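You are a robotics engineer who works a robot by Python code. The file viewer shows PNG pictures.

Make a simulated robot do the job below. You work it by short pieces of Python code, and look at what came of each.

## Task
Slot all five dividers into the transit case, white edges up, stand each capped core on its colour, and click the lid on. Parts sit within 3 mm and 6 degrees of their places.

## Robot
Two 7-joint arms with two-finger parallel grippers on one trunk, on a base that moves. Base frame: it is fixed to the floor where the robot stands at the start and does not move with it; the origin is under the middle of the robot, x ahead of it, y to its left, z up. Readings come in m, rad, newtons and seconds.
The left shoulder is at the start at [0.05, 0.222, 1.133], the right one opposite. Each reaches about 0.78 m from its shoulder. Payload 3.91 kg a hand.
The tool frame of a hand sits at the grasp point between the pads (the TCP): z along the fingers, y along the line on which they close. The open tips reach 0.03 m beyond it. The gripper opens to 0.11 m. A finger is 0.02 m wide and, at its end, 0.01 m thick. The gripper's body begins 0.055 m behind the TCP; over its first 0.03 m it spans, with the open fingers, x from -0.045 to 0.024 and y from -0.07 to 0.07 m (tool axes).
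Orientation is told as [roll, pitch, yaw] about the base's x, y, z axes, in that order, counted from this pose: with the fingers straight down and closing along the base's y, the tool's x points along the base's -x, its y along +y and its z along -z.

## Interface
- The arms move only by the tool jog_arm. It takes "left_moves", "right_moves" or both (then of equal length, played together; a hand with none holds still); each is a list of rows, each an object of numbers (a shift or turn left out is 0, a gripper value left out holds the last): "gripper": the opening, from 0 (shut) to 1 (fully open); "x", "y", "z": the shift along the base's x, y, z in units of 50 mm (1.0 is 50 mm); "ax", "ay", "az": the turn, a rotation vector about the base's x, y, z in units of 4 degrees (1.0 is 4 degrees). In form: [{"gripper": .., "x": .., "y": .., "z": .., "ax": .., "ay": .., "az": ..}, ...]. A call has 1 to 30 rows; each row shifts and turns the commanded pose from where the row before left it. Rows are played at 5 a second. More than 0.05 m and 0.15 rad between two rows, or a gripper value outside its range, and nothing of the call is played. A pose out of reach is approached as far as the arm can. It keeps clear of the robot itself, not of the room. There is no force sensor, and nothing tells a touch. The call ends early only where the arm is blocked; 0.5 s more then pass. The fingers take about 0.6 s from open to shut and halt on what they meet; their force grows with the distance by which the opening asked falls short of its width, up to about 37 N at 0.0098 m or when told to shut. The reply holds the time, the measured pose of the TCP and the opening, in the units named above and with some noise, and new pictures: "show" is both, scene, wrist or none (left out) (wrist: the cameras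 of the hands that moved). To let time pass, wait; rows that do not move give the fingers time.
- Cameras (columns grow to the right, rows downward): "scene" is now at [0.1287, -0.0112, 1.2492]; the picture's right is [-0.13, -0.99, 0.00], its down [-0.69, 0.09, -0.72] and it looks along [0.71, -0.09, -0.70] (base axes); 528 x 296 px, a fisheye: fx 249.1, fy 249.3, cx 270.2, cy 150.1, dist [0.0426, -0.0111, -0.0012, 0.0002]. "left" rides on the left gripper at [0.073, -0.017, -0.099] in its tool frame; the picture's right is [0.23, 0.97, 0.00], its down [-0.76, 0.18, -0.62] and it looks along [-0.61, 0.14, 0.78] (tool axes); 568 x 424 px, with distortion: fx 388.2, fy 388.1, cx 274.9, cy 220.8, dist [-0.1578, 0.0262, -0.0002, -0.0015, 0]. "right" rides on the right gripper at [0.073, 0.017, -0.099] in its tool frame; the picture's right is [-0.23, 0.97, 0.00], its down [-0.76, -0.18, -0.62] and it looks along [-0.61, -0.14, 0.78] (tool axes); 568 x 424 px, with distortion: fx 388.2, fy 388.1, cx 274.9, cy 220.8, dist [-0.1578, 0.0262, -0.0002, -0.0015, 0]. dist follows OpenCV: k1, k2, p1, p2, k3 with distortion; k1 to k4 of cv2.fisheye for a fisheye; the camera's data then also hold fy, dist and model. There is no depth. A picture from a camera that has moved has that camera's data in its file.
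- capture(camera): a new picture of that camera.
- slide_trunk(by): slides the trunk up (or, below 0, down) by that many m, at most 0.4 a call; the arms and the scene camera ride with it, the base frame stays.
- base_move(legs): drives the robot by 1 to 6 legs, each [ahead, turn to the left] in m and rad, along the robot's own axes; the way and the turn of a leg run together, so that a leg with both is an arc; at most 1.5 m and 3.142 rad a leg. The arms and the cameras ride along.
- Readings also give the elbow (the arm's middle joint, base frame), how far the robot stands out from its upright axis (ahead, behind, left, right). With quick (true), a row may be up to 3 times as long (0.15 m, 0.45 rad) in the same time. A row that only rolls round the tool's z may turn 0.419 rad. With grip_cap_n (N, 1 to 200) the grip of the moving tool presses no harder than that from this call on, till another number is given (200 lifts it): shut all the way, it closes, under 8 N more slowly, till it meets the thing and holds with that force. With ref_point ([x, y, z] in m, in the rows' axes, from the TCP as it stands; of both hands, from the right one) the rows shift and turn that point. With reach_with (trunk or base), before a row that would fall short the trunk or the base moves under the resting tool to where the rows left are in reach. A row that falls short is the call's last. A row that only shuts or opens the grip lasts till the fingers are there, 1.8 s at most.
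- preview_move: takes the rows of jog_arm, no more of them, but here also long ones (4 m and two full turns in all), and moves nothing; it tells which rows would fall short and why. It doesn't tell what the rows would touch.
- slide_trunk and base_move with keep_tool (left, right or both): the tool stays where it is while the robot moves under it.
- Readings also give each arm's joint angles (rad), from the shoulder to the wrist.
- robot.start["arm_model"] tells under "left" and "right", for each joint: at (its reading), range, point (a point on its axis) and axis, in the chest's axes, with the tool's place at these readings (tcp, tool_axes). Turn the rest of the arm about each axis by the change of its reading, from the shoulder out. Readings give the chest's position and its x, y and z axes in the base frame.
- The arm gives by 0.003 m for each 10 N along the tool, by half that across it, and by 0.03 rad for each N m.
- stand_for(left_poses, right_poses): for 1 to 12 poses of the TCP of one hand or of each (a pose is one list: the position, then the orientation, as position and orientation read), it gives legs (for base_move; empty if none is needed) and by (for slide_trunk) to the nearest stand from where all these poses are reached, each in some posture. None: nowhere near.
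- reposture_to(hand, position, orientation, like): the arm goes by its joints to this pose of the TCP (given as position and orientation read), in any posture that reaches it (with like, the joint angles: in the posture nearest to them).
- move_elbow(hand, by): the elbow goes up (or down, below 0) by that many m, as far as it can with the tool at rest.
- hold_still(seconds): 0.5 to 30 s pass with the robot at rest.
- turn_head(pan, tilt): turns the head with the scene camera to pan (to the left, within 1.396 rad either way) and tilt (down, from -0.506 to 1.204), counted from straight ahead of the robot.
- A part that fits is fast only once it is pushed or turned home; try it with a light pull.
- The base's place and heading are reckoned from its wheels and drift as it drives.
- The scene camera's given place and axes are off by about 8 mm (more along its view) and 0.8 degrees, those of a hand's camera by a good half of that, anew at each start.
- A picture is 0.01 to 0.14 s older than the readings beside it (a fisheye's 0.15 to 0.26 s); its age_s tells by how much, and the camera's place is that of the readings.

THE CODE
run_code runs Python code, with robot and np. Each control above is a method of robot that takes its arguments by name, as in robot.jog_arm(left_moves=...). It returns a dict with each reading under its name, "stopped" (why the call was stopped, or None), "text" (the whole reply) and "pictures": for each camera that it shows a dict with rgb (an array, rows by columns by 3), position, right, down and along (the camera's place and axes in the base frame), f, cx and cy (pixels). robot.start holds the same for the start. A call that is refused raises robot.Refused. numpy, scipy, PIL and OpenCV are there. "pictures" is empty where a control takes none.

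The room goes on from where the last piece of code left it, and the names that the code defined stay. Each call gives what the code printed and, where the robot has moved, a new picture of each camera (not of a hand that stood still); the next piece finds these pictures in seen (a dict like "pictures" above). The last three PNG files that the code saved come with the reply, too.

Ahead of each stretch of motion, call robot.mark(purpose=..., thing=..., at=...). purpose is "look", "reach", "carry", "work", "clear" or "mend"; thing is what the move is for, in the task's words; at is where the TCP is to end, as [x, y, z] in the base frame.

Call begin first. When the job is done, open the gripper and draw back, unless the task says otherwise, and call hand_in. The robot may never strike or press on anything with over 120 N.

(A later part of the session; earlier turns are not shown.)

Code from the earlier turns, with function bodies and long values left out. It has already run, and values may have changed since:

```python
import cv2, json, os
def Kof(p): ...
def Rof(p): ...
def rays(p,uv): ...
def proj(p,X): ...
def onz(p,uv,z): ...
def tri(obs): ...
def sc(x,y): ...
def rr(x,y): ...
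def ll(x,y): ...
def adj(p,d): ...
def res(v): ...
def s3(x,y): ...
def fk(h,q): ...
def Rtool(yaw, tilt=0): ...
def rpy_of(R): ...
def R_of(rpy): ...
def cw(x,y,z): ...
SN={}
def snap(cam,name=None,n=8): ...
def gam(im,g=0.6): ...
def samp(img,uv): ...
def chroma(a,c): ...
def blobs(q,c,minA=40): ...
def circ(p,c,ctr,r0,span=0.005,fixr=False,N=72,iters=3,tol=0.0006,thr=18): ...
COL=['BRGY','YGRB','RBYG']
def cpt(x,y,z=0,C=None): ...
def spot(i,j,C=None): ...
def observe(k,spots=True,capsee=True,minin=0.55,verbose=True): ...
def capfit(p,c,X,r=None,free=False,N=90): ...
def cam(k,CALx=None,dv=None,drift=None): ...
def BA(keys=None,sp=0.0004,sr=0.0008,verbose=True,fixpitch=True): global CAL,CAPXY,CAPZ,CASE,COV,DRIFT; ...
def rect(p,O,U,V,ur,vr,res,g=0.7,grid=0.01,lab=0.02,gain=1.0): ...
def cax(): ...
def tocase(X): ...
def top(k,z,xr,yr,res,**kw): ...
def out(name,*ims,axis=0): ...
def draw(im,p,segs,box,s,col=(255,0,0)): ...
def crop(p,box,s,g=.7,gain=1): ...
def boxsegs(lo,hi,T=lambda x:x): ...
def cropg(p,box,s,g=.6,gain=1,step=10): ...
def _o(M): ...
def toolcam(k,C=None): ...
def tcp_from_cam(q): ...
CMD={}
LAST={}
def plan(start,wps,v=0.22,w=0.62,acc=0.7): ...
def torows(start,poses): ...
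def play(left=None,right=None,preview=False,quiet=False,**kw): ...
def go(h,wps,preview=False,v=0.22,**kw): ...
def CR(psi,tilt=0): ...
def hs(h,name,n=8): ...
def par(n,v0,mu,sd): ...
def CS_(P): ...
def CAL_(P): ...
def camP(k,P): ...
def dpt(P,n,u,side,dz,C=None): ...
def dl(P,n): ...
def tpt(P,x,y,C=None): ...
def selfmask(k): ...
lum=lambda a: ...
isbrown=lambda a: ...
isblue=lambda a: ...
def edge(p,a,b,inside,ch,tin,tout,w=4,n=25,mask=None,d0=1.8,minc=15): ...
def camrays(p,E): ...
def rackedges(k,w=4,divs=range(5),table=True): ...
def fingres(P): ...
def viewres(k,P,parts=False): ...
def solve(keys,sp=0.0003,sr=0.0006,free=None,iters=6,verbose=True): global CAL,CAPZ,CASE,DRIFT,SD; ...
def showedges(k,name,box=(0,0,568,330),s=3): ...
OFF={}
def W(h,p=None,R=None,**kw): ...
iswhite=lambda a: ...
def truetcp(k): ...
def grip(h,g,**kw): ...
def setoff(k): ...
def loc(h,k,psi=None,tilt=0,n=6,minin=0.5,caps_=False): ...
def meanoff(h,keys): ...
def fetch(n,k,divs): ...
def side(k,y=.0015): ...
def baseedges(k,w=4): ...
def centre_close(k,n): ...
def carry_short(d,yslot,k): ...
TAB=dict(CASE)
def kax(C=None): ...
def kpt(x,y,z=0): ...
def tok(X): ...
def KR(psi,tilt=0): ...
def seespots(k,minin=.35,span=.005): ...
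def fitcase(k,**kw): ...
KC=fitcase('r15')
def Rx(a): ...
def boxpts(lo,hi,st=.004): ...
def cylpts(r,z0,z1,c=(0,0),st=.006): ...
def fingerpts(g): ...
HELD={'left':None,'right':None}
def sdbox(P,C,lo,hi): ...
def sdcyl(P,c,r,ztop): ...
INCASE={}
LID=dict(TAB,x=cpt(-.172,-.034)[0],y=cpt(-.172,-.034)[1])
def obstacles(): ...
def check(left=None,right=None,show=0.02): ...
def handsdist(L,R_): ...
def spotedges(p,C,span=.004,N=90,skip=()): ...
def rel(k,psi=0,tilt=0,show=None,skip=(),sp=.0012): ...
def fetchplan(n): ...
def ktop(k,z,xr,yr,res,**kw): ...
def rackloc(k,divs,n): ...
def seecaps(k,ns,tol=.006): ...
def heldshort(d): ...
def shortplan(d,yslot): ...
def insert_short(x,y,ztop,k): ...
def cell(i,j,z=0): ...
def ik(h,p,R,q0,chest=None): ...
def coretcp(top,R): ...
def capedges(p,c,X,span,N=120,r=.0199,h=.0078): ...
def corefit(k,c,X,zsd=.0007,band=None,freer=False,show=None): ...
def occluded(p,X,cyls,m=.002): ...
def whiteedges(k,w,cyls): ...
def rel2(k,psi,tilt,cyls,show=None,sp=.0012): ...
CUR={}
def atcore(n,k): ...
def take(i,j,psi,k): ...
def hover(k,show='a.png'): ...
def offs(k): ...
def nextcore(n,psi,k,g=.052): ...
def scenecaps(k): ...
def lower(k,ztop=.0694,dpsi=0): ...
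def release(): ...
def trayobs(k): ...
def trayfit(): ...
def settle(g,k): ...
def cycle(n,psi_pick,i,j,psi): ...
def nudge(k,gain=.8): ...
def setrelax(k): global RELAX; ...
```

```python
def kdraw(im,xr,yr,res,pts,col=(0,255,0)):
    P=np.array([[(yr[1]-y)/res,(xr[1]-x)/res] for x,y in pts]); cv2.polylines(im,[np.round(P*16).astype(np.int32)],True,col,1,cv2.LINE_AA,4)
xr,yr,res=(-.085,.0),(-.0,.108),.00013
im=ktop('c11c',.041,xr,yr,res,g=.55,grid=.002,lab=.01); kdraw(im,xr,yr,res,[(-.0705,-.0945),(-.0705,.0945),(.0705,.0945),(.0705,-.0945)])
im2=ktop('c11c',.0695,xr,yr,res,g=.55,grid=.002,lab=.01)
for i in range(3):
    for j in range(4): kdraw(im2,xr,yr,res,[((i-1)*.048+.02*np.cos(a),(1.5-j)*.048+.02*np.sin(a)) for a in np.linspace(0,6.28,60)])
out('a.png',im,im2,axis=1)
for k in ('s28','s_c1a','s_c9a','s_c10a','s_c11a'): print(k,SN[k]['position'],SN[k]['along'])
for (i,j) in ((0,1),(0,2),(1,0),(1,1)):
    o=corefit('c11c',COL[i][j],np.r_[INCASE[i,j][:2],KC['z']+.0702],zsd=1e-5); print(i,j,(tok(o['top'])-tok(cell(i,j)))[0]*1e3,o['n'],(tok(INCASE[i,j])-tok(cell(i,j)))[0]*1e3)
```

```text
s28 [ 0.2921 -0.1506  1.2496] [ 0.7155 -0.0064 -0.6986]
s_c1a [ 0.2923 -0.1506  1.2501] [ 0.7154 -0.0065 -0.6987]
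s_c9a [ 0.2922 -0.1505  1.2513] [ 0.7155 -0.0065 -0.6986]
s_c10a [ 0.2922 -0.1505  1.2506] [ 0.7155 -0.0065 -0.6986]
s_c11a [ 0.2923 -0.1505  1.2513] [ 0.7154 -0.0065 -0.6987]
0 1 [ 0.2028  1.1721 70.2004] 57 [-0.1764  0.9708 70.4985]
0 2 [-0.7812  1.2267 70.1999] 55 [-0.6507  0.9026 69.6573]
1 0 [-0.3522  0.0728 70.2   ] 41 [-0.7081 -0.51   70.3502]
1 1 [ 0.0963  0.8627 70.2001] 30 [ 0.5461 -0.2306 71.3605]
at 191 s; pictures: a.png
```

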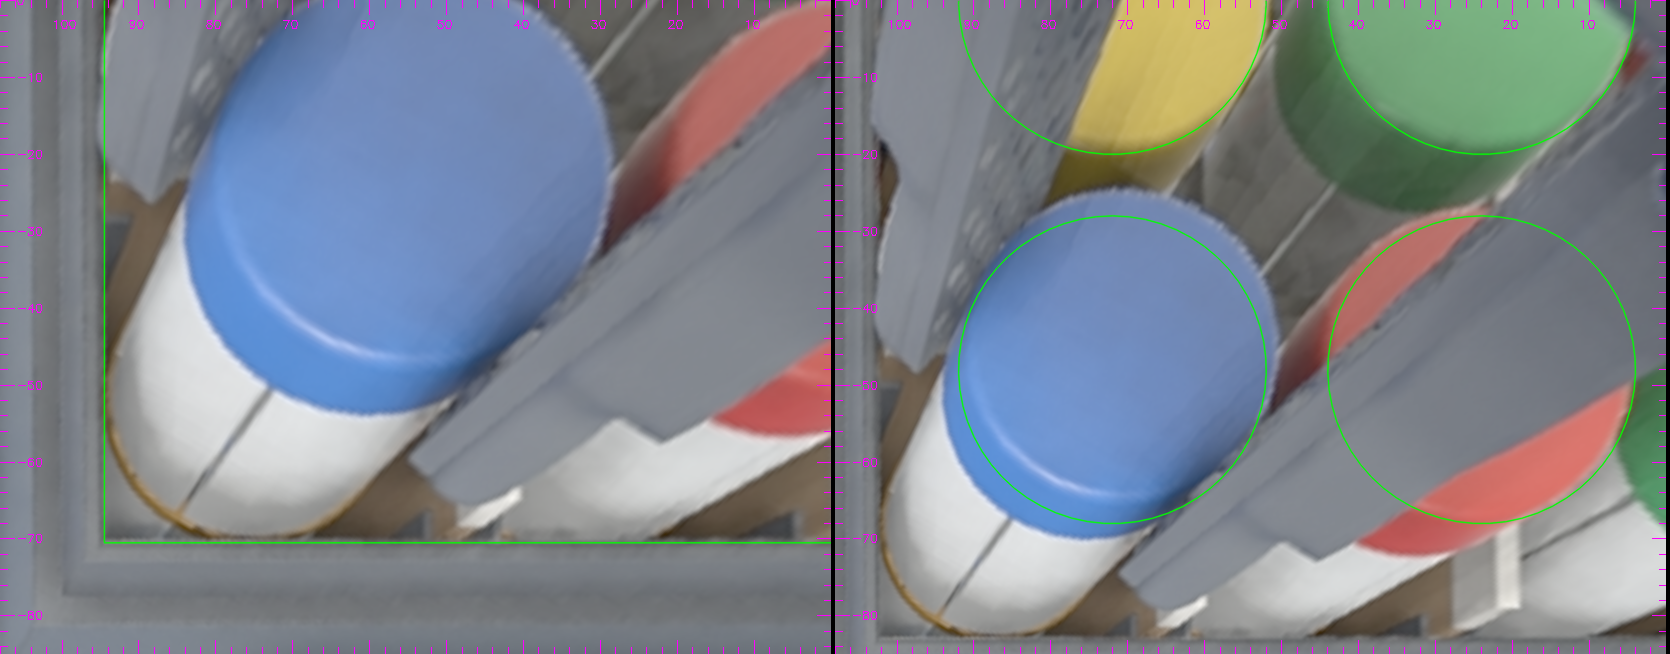

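```python
p0,R0_,g0=CMD['left']; d=np.array([-.0016,.0002,0])@kax()
robot.mark(purpose='mend',thing='blue core',at=list(p0+d))
play(left=[(p0+d*.1+[0,0,.0052],R0_,g0),(p0+d+[0,0,.0052],R0_,g0),(p0+d+[0,0,.0022],R0_,g0)],quiet=True); hs('left','c11d'); hover('c11d'); print(offs('c11d'))
im=ktop('c11d',.041,xr,yr,res,g=.55,grid=.002,lab=.01); kdraw(im,xr,yr,res,[(-.0705,-.0945),(-.0705,.0945),(.0705,.0945),(.0705,-.0945)])
im2=ktop('c11d',.0702,xr,yr,res,g=.55,grid=.002,lab=.01)
for i in range(3):
    for j in range(4): kdraw(im2,xr,yr,res,[((i-1)*.048+.02*np.cos(a),(1.5-j)*.048+.02*np.sin(a)) for a in np.linspace(0,6.28,60)])
out('a.png',im,im2,axis=1)
```

```text
c11d cam-derived tcp - cmd mm [0.43 2.09 2.57] rot [2.3 0.3 4.4] | cam-read in tool [-0.32  0.29  0.25]
c11d spots {} white x/y 0 3 of 3 dv [ 0.2 -0.2  0.1  0.   0.   0. ] rot [ 2.4 -0.   4.4]
   in-hand change mm [ 0.2 -0.1  0.2] top off cell mm [-0.   0.2 72.1] lean (bottom) mm [ 0.6 -0.3] 97 15
[0.7 2.2 2.4]
at 192 s; pictures: scene, a.png
```

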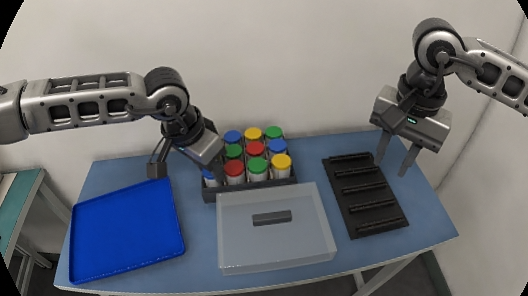

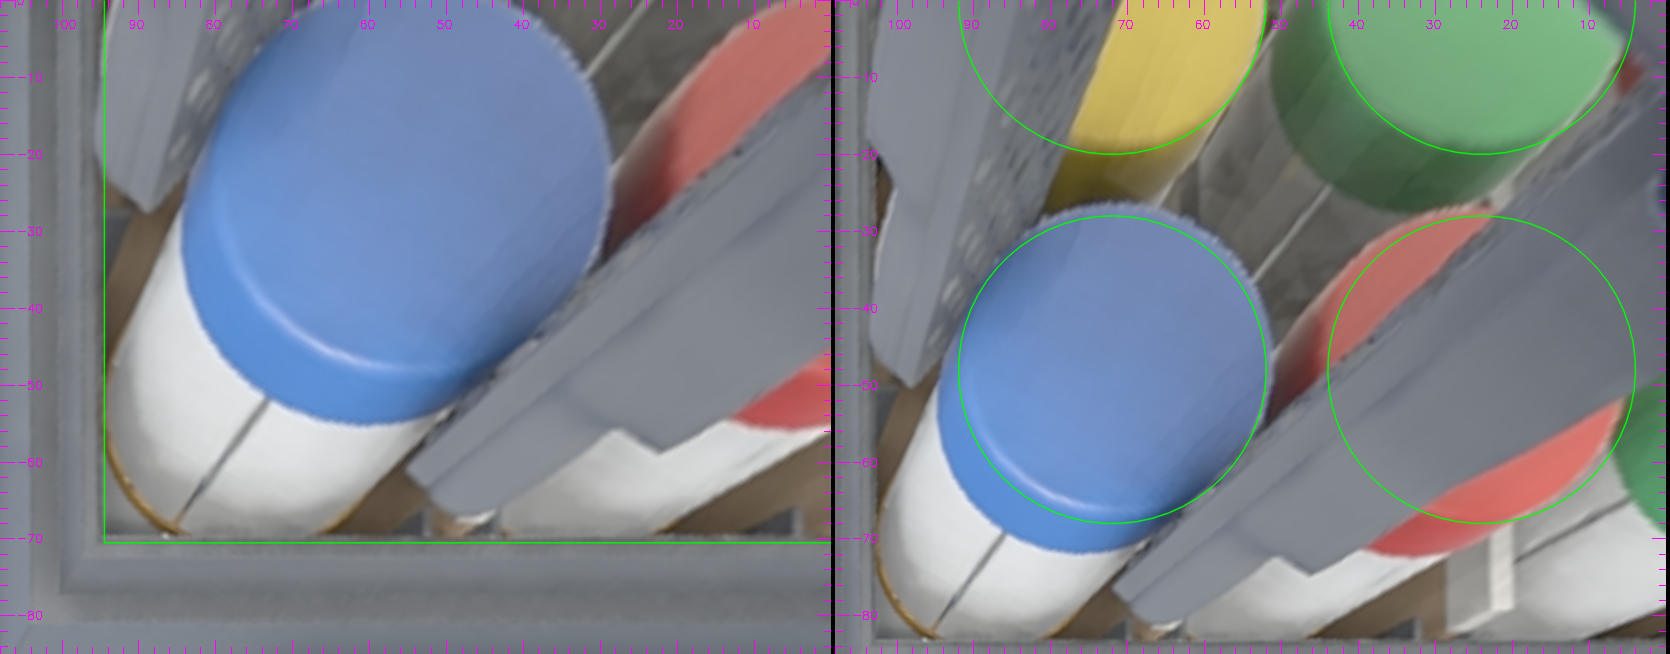

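```python
CUR['now']=cell(0,0,.0703)+np.array([.0007,-.0004,0])@kax()
release()
p0=CMD['left'][0]; WAITL=cpt(-.15,.205,.17)
Lp_=plan(CMD['left'],[dict(p=p0+[0,0,.022],v=.12),dict(p=p0+[0,0,.06],r=.03),W('left',WAITL,CR(-45,12),g=.08)])
c=check(Lp_,show=.012); assert min(c.values())>.001
play(left=Lp_); hs('left','l20'); snap('scene','s30',12); scenecaps('s30')
def gridview(k,z=.0702,res=.00025,g=.7):
    xr,yr=(-.095,.095),(-.115,.115); im=ktop(k,z,xr,yr,res,g=g,grid=.01,lab=.02)
    for i in range(3):
        for j in range(4): kdraw(im,xr,yr,res,[((i-1)*.048+.02*np.cos(a),(1.5-j)*.048+.02*np.sin(a)) for a in np.linspace(0,6.28,60)],(255,255,255))
    return im
out('a.png',gridview('s30'),gridview('l20'),axis=1)
xr,yr,res=(-.095,.095),(-.115,.115),.00025
im=ktop('s28',.0502,xr,yr,res,g=.8)
for x in (-.024,.024): kdraw(im,xr,yr,res,[(x-.0015,-.094),(x+.0015,-.094),(x+.0015,.094),(x-.0015,.094)])
for y in (-.048,0,.048): kdraw(im,xr,yr,res,[(-.07,y-.0015),(-.07,y+.0015),(.07,y+.0015),(.07,y-.0015)])
out('b.png',im)
```

```text
rows 7 {'left-fing-longs': (10.0, 0.0), 'left-fing-shorts': (9.9, 0.0), 'left-fing-cores': (2.7, 0.0), 'hands': (209.8, 2.0)}
left t 194.8 rows 7 case xyz mm [-152.1  206.4  168.8] err mm [-1.8  3.4  1.2] rot err mrad [-2.3  0.7 -0.8] gap 0.08 q [ 1.93  1.08 -1.9   2.2  -1.5   1.26 -2.82]
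l20 cam-derived tcp - cmd mm [-1.37  3.64  1.3 ] rot [-2.8  0.6 -0.3] | cam-read in tool [-0.22  0.5  -0.11]
scene {(2, 3): ([-1.3, -0.1], 65), (2, 2): ([1.2, 0.2], 103), (2, 1): ([-0.3, 0.6], 64), (2, 0): ([0.6, 1.5], 98), (1, 3): ([1.0, -0.1], 62), (1, 2): ([0.6, 0.9], 111), (1, 1): ([0.5, 1.4], 90), (1, 0): ([-0.3, 1.2], 114), (0, 3): ([0.9, 0.2], 120), (0, 2): ([-0.8, 2.2], 120), (0, 1): ([0.1, 2.5], 120), (0, 0): ([-0.8, 0.0], 62)}
at 195 s; pictures: scene, left, a.png, b.png
```

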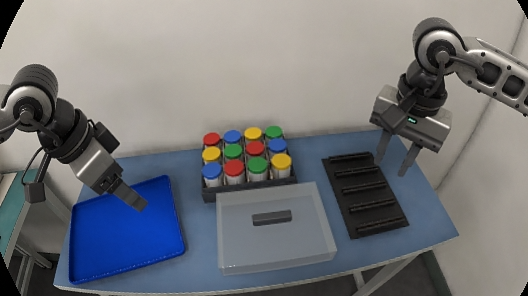

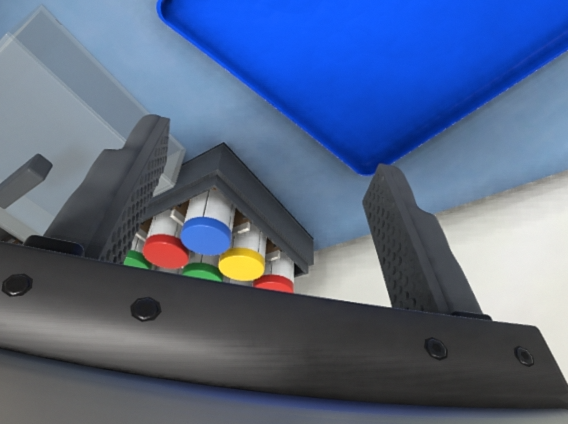

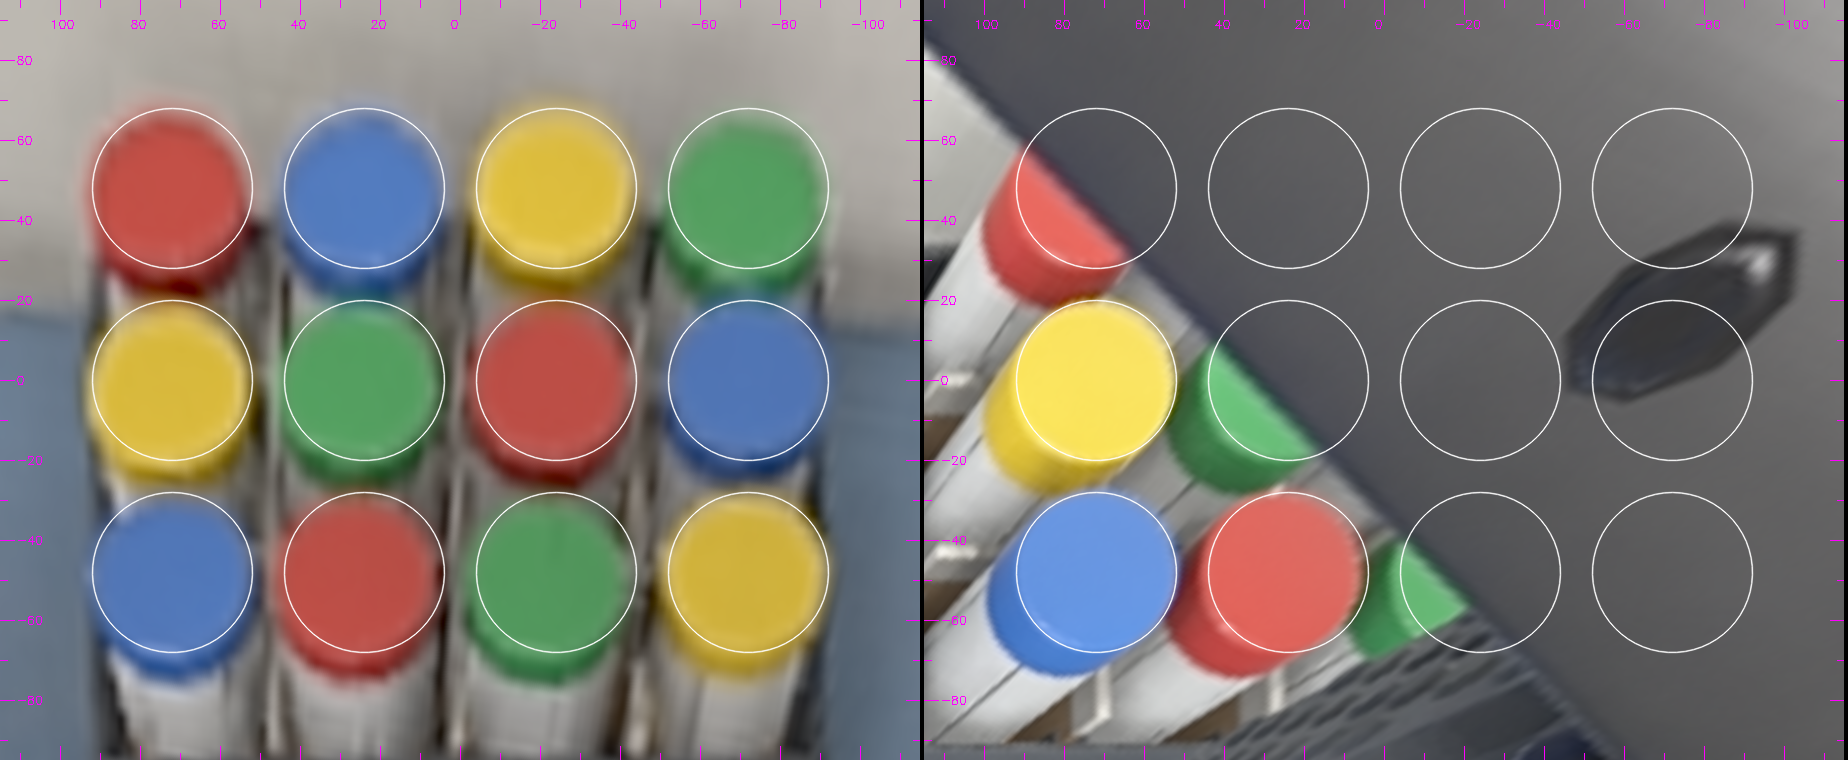

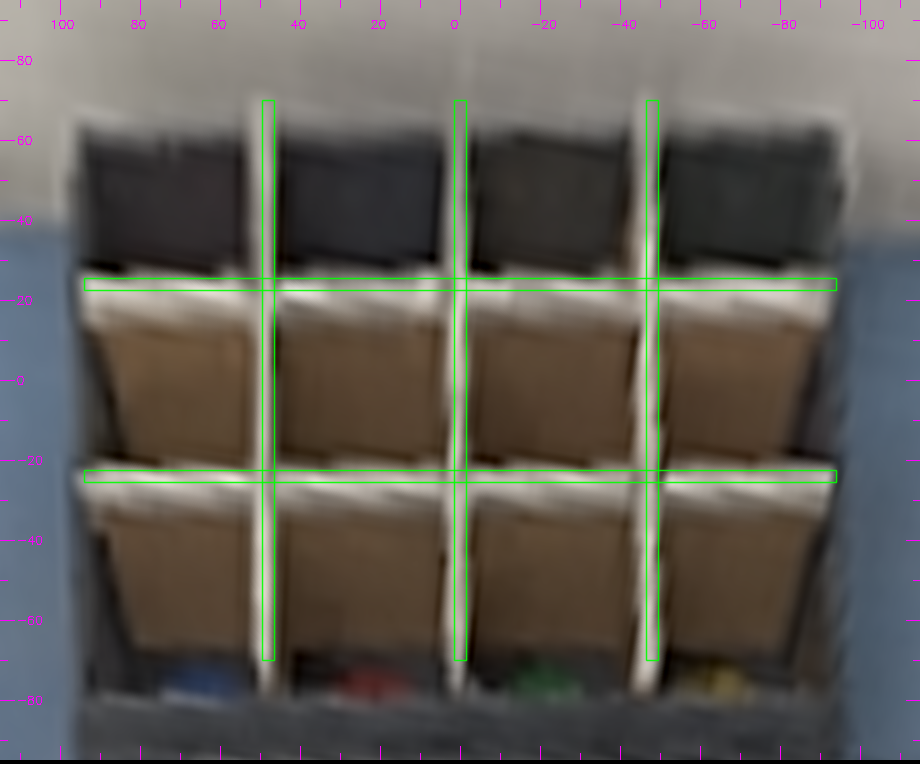

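```python
out('a.png',cropg(SN['c11d'],(180,0,440,130),7,.5,1.3))
out('b.png',cropg(SN['c9c'],(0,60,220,210),8,.55,1.3))
out('c.png',cropg(SN['c8c'],(40,20,290,150),7,.55,1.2))
```

```text
at 195 s; pictures: a.png, b.png, c.png
```

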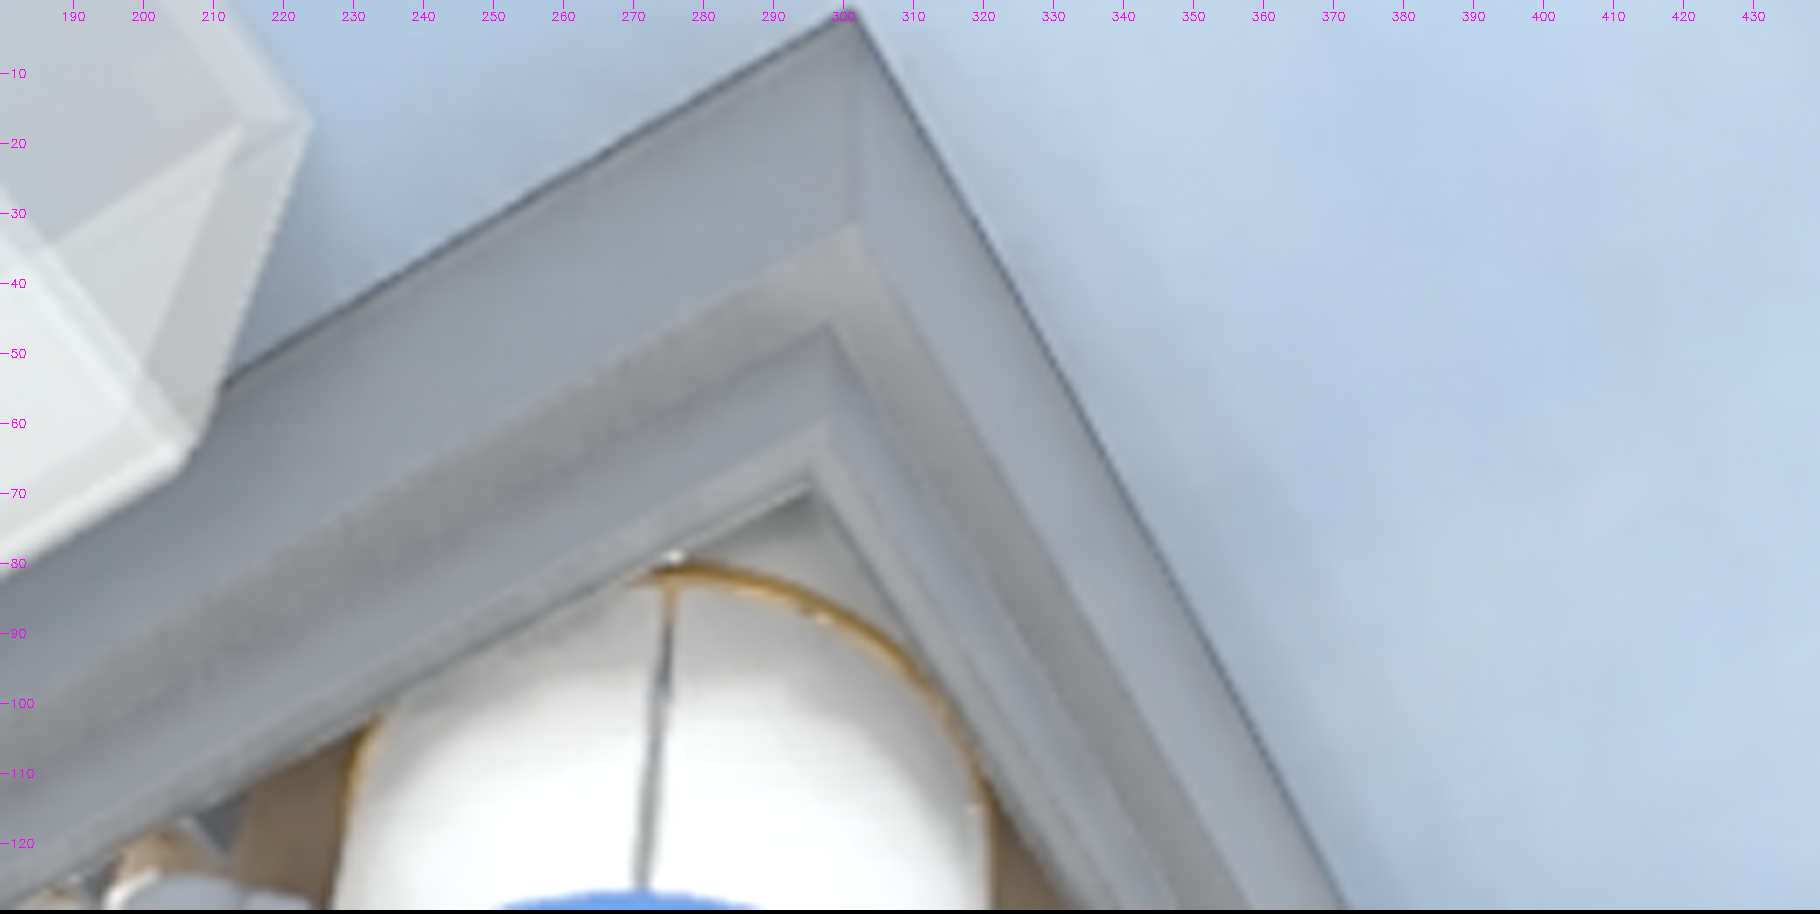

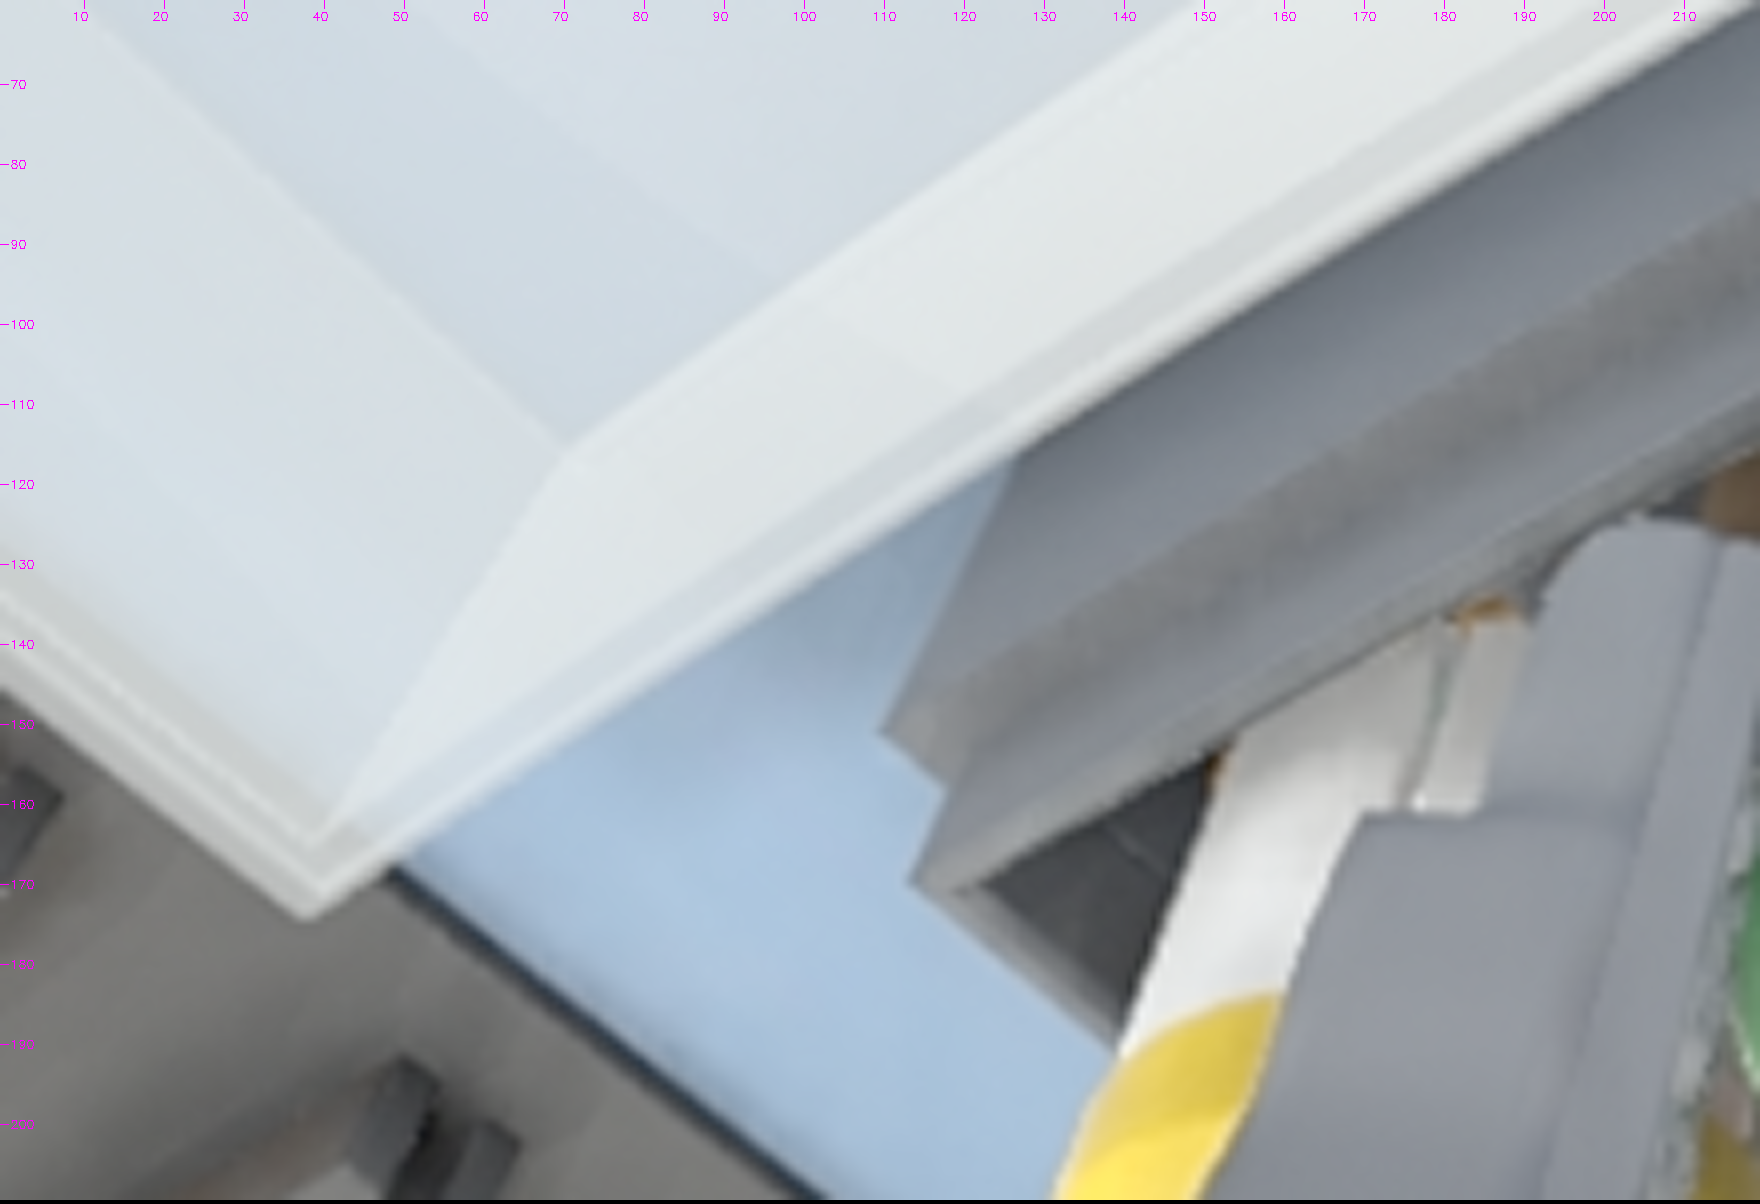

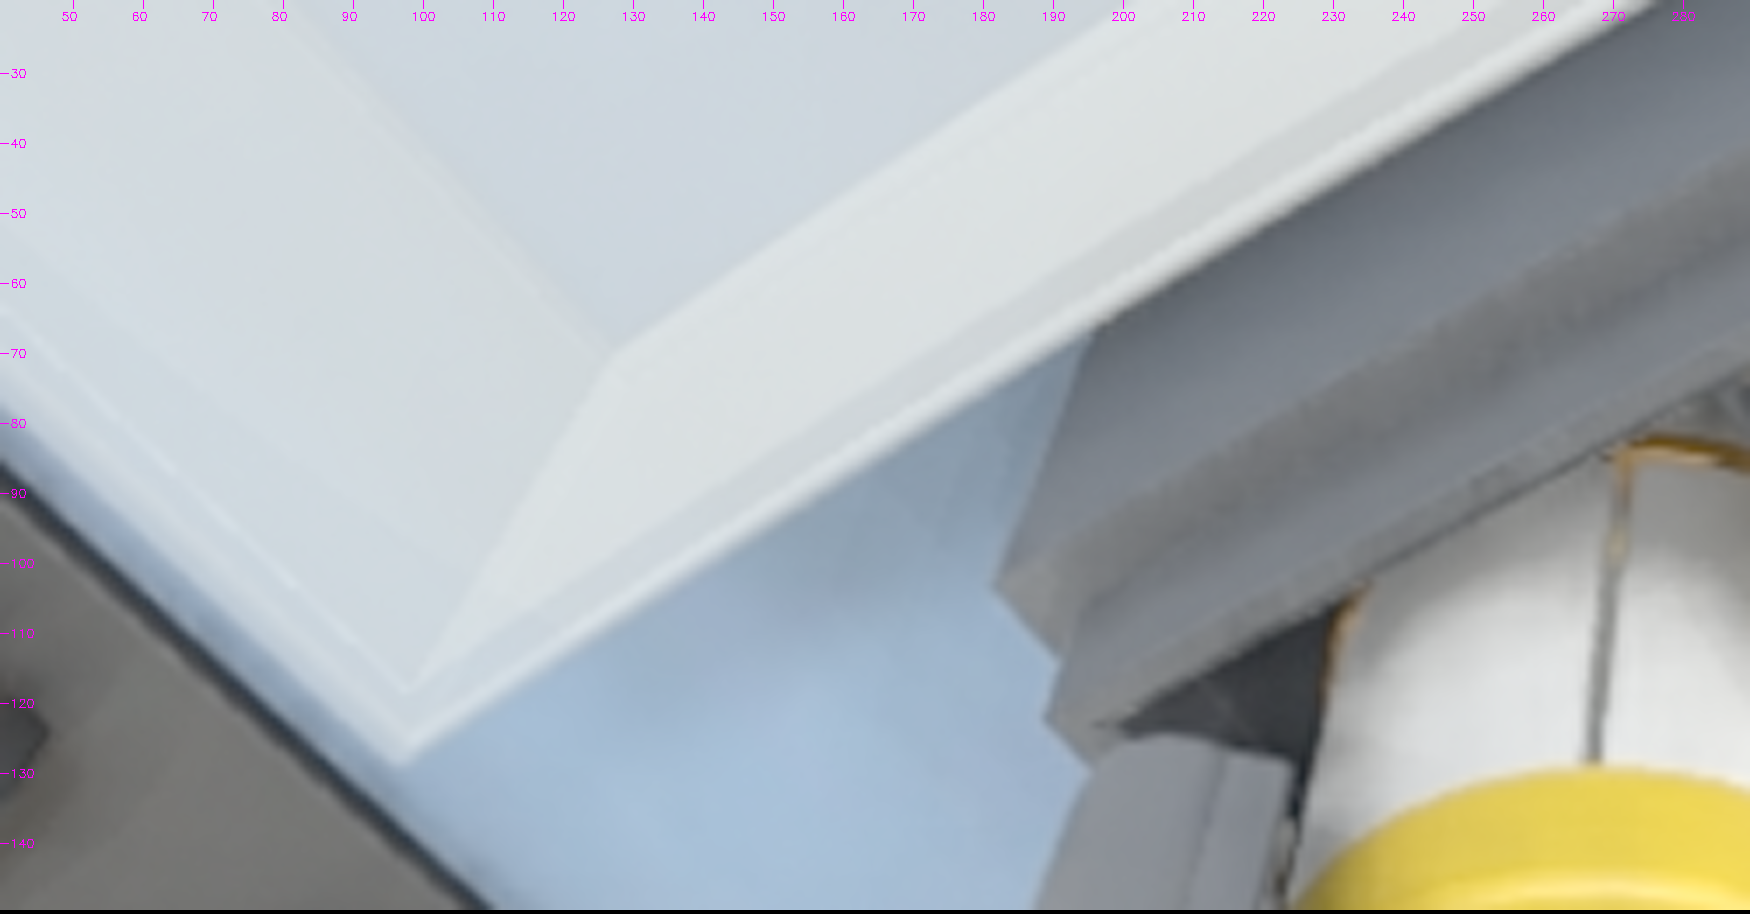

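```python
def px(x,y,box,s): return np.array([(x+.5)/s-.5+box[0],(y+.5)/s-.5+box[1]])
A8=lambda x,y:(cam('c8c'),px(x,y,(40,20),7)); A9=lambda x,y:(cam('c9c'),px(x,y,(0,60),8)); A11=lambda x,y:px(x,y,(180,0),7)
for nm,a,b in (('ledge',(993,586),(876,733)),('lip out',(1042,719),(906,881)),('lip in',(1113,723),(977,884)),('lid top',(400,769),(307,922)),('lid bottom inner',(612,355),(562,452))):
    X,e=tri([A8(*a),A9(*b)]); print(nm,np.round(tok(X)[0]*1e3,1),np.round(tocase(X)[0]*1e3,1),e)
    for z in ((.030,) if nm=='ledge' else (.041,) if 'lip' in nm else (.043,) if nm=='lid top' else (-.0045,)):
        print('    on z',z,[np.round(tok(onz(c,uv,KC['z']+z))[0,:2]*1e3,1) for c,uv in (A8(*a),A9(*b))])
p=cam('c11d')
for nm,a,z in (('foot',(851,8),-.0045),('ledge',(858,222),.030),('lip foot',(828,322),.030),('lip out',(826,425),.041),('lip in',(810,492),.041),('lid foot',(316,124),-.0045),('lid foot in',(243,124),-.0045),('lid top',(184,470),.043)):
    X=onz(p,A11(*a),KC['z']+z); print(nm,np.round(tok(X)[0]*1e3,1),np.round(tocase(X)[0]*1e3,1))
```

```text
ledge [ -77.4 -101.    30.3] [ -80.3 -100.5   30.3] [array([-0.2, -0.3]), array([0.2, 0.2])]
    on z 0.03 [array([ -77.1, -101.2]), array([ -77.4, -101.3])]
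lip out [-73.  -97.8  41.3] [-76.  -97.3  41.3] [array([-0.2, -0.2]), array([0.1, 0.2])]
    on z 0.041 [array([-72.7, -98. ]), array([-73. , -98.1])]
lip in [-70.3 -94.7  40.7] [-73.3 -94.1  40.7] [array([-0.1, -0.2]), array([0.1, 0.2])]
    on z 0.041 [array([-70.3, -94.6]), array([-70.5, -94.4])]
lid top [ -92.3 -134.2   42.5] [ -94.6 -134.    42.5] [array([-0.2, -0.2]), array([0.2, 0.2])]
    on z 0.043 [array([ -92.3, -133.8]), array([ -92.5, -133.5])]
lid bottom inner [ -95.4 -131.    -0.5] [ -97.8 -130.9   -0.5] [array([-0.2, -0.2]), array([0.2, 0.2])]
    on z -0.0045 [array([ -94.4, -133.8]), array([ -94.6, -135. ])]
foot [-76.5 101.5  -4.5] [-83.  101.9  -4.5]
ledge [-76.9 101.9  30. ] [-83.3 102.4  30. ]
lip foot [-72.7  97.7  30. ] [-79.1  98.2  30. ]
lip out [-72.3  97.4  41. ] [-78.6  97.9  41. ]
lip in [-69.3  94.8  41. ] [-75.7  95.3  41. ]
lid foot [-87.7  67.9  -4.5] [-93.6  68.2  -4.5]
lid foot in [-90.3  63.8  -4.5] [-96.1  64.   -4.5]
lid top [-88.   67.8  43. ] [-93.9  68.   43. ]
at 195 s; pictures: none, as the robot has not moved
```

```python
LID.update(x=cpt(-.1719,-.033,0,TAB)[0],y=cpt(-.1719,-.033,0,TAB)[1])
def obstacles_lid(P): return np.minimum(sdbox(P,LID,(-.077,-.101,-.004),(.077,.101,.0427)),sdbox(P,LID,(-.0075,-.034,.04),(.0075,.034,.063)))
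_ob=obstacles
def obstacles():
    O=_ob()
    if LID: O['lid']=obstacles_lid
    return O
OFF['right']=(np.array([-0.3,2.2,-0.8])*1e-3,np.eye(3))
tg=cpt(-.1719,-.033,.0745)
Rp_=plan(CMD['right'],[W('right',tg+[0,0,.05],CR(-90),g=.032,r=.025),W('right',tg+[0,0,.022]),W('right',tg,g=.027,v=.08)])
c=check(None,Rp_); o=play(right=Rp_,preview=True)
assert min(c.values())>.001 and 'every row is in reach' in o['text']
robot.mark(purpose='reach',thing='lid',at=list(tg))
play(right=Rp_); hs('right','r31'); t,R=truetcp('r31'); print(tocase(t)*1e3)
out('a.png',rect(toolcam('r31'),[0,0,0.0315],[0,1,0],[1,0,0],(-.1,.1),(.06,-.11),0.0002,g=1.0,grid=.002,lab=.01))
out('b.png',rect(toolcam('r31'),[0,0,0.0115],[0,1,0],[1,0,0],(-.02,.02),(.05,-.04),0.0001,g=.7,grid=.002,lab=.01))
```

```text
rows 10 {'right-fing-lid': (1.8, 10.0), 'hands': (95.4, 8.0)}
10 rows every row is in reach
right t 197.1 rows 10 case xyz mm [-172.3  -33.3   75.4] err mm [-0.6  1.8  0.1] rot err mrad [-3.1 -7.4 -7. ] gap 0.0267 q [ 1.45  0.41 -1.66  1.93 -1.73  1.48 -0.05]
r31 cam-derived tcp - cmd mm [-0.62  2.09 -0.4 ] rot [-5.  -7.  -5.2] | cam-read in tool [0.26 0.03 0.48]
[[-172.2304  -33.0698   74.904 ]]
at 197 s; pictures: scene, right, a.png, b.png
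```

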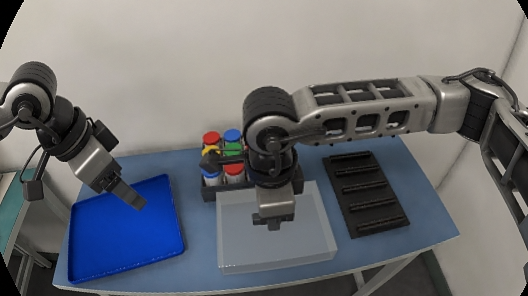

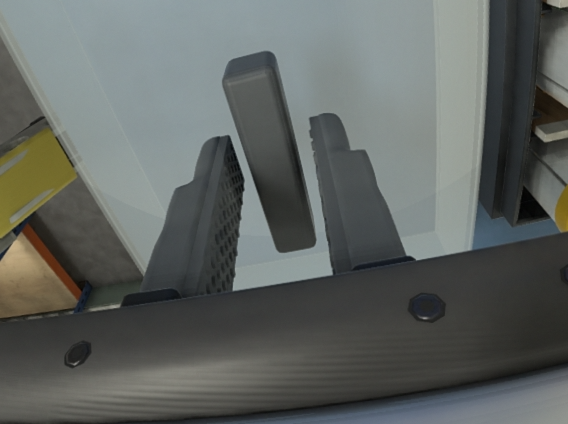

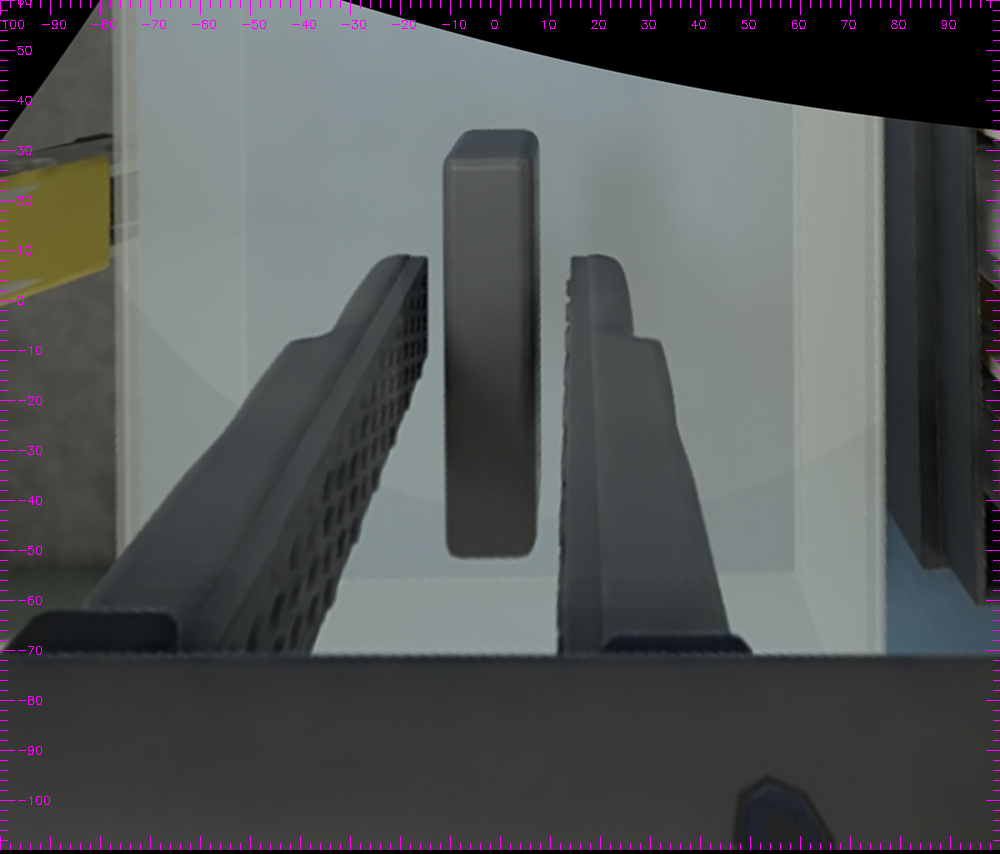

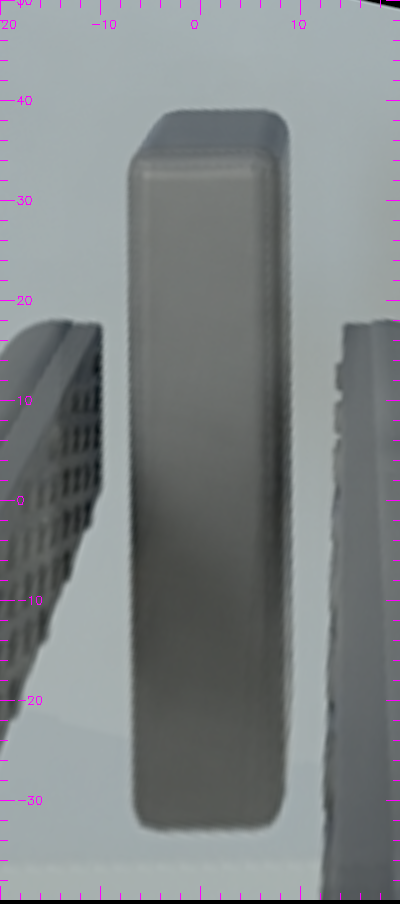

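```python
grip('right',0,grip_cap_n=200,quiet=True); print(LAST['right_finger_gap']); hs('right','r32',6)
assert .010<LAST['right_finger_gap']<.018
LZ0,LZ1=.0322,.0794
sk=boxpts((-.101,-.077,LZ0),(.101,.077,LZ1),.004); sk=sk[(sk[:,2]<LZ0+1e-6)|(np.abs(sk[:,0])>.1009)|(np.abs(sk[:,1])>.0769)]
ins=boxpts((-.098,-.074,LZ0+.003),(.098,.074,LZ1),.004); ins=ins[(np.abs(ins[:,0])>.0979)|(np.abs(ins[:,1])>.0739)]
HELD['right']=(np.r_[sk,ins],.015); LID0=LID; LID=None
p0=CMD['right'][0]; OFF['right']=(np.array([-0.2,2.4,-1.0])*1e-3,np.eye(3))
tg=kpt(0,0,.078+LZ1)
Rp_=plan(CMD['right'],[dict(p=p0+[0,0,.015],v=.08),dict(p=p0+[0,0,.08],v=.16),dict(p=p0+[0,0,.098],r=.016,v=.16),W('right',tg+[0,0,.014],KR(-90),r=.012,v=.16),W('right',tg,v=.08)],v=.16)
c=check(None,Rp_); o=play(right=Rp_,preview=True)
assert min(v for a,v in c.items() if a!=('right','held','table'))>.004 and 'every row is in reach' in o['text']
robot.mark(purpose='carry',thing='lid',at=list(kpt(0,0,.03+LZ1)))
play(right=Rp_); hs('right','r33',10); snap('left','l21',12); SN['l21']['gap']=.08; snap('scene','s33')
t,R=truetcp('r33'); print(tok(t)*1e3)
out('a.png',crop(SN['r33'],(0,0,568,330),3,.9)); out('b.png',crop(SN['l21'],(100,100,400,310),6,.7))
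out('c.png',*[rect(toolcam(k),[0,0,LZ0],[0,1,0],[1,0,0],(-.09,.09),(.06,-.075),0.0002,g=1.0,grid=.002,lab=.01) for k in ('r32','r33')],axis=1)
```

```text
0.0154
r32 cam-derived tcp - cmd mm [-0.36  2.08 -0.38] rot [-4.6 -1.   0.8] | cam-read in tool [0.14 0.07 0.46]
rows 11 {'right-held-table': (-0.6, 0.0), 'right-held-casewall': (12.4, 0.0), 'right-held-shorts': (19.2, 0.0), 'right-held-cores': (8.6, 11.0), 'hands': (73.5, 7.25)}
11 rows every row is in reach
right t 200.3 rows 11 case xyz mm [ -5.2   0.8 159.5] err mm [-0.6  1.4  1.1] rot err mrad [ 0.7 -4.9 -1.5] gap 0.0154 q [ 1.6   0.08 -1.56  1.06 -1.56  1.6  -0.63]
r33 cam-derived tcp - cmd mm [-1.24  1.32 -0.34] rot [ 1.3 -3.5 -2.5] | cam-read in tool [ 0.03 -0.65  1.42]
[[ -1.1908  -0.9145 158.0626]]
at 200 s; pictures: scene, right, a.png, b.png, c.png
```

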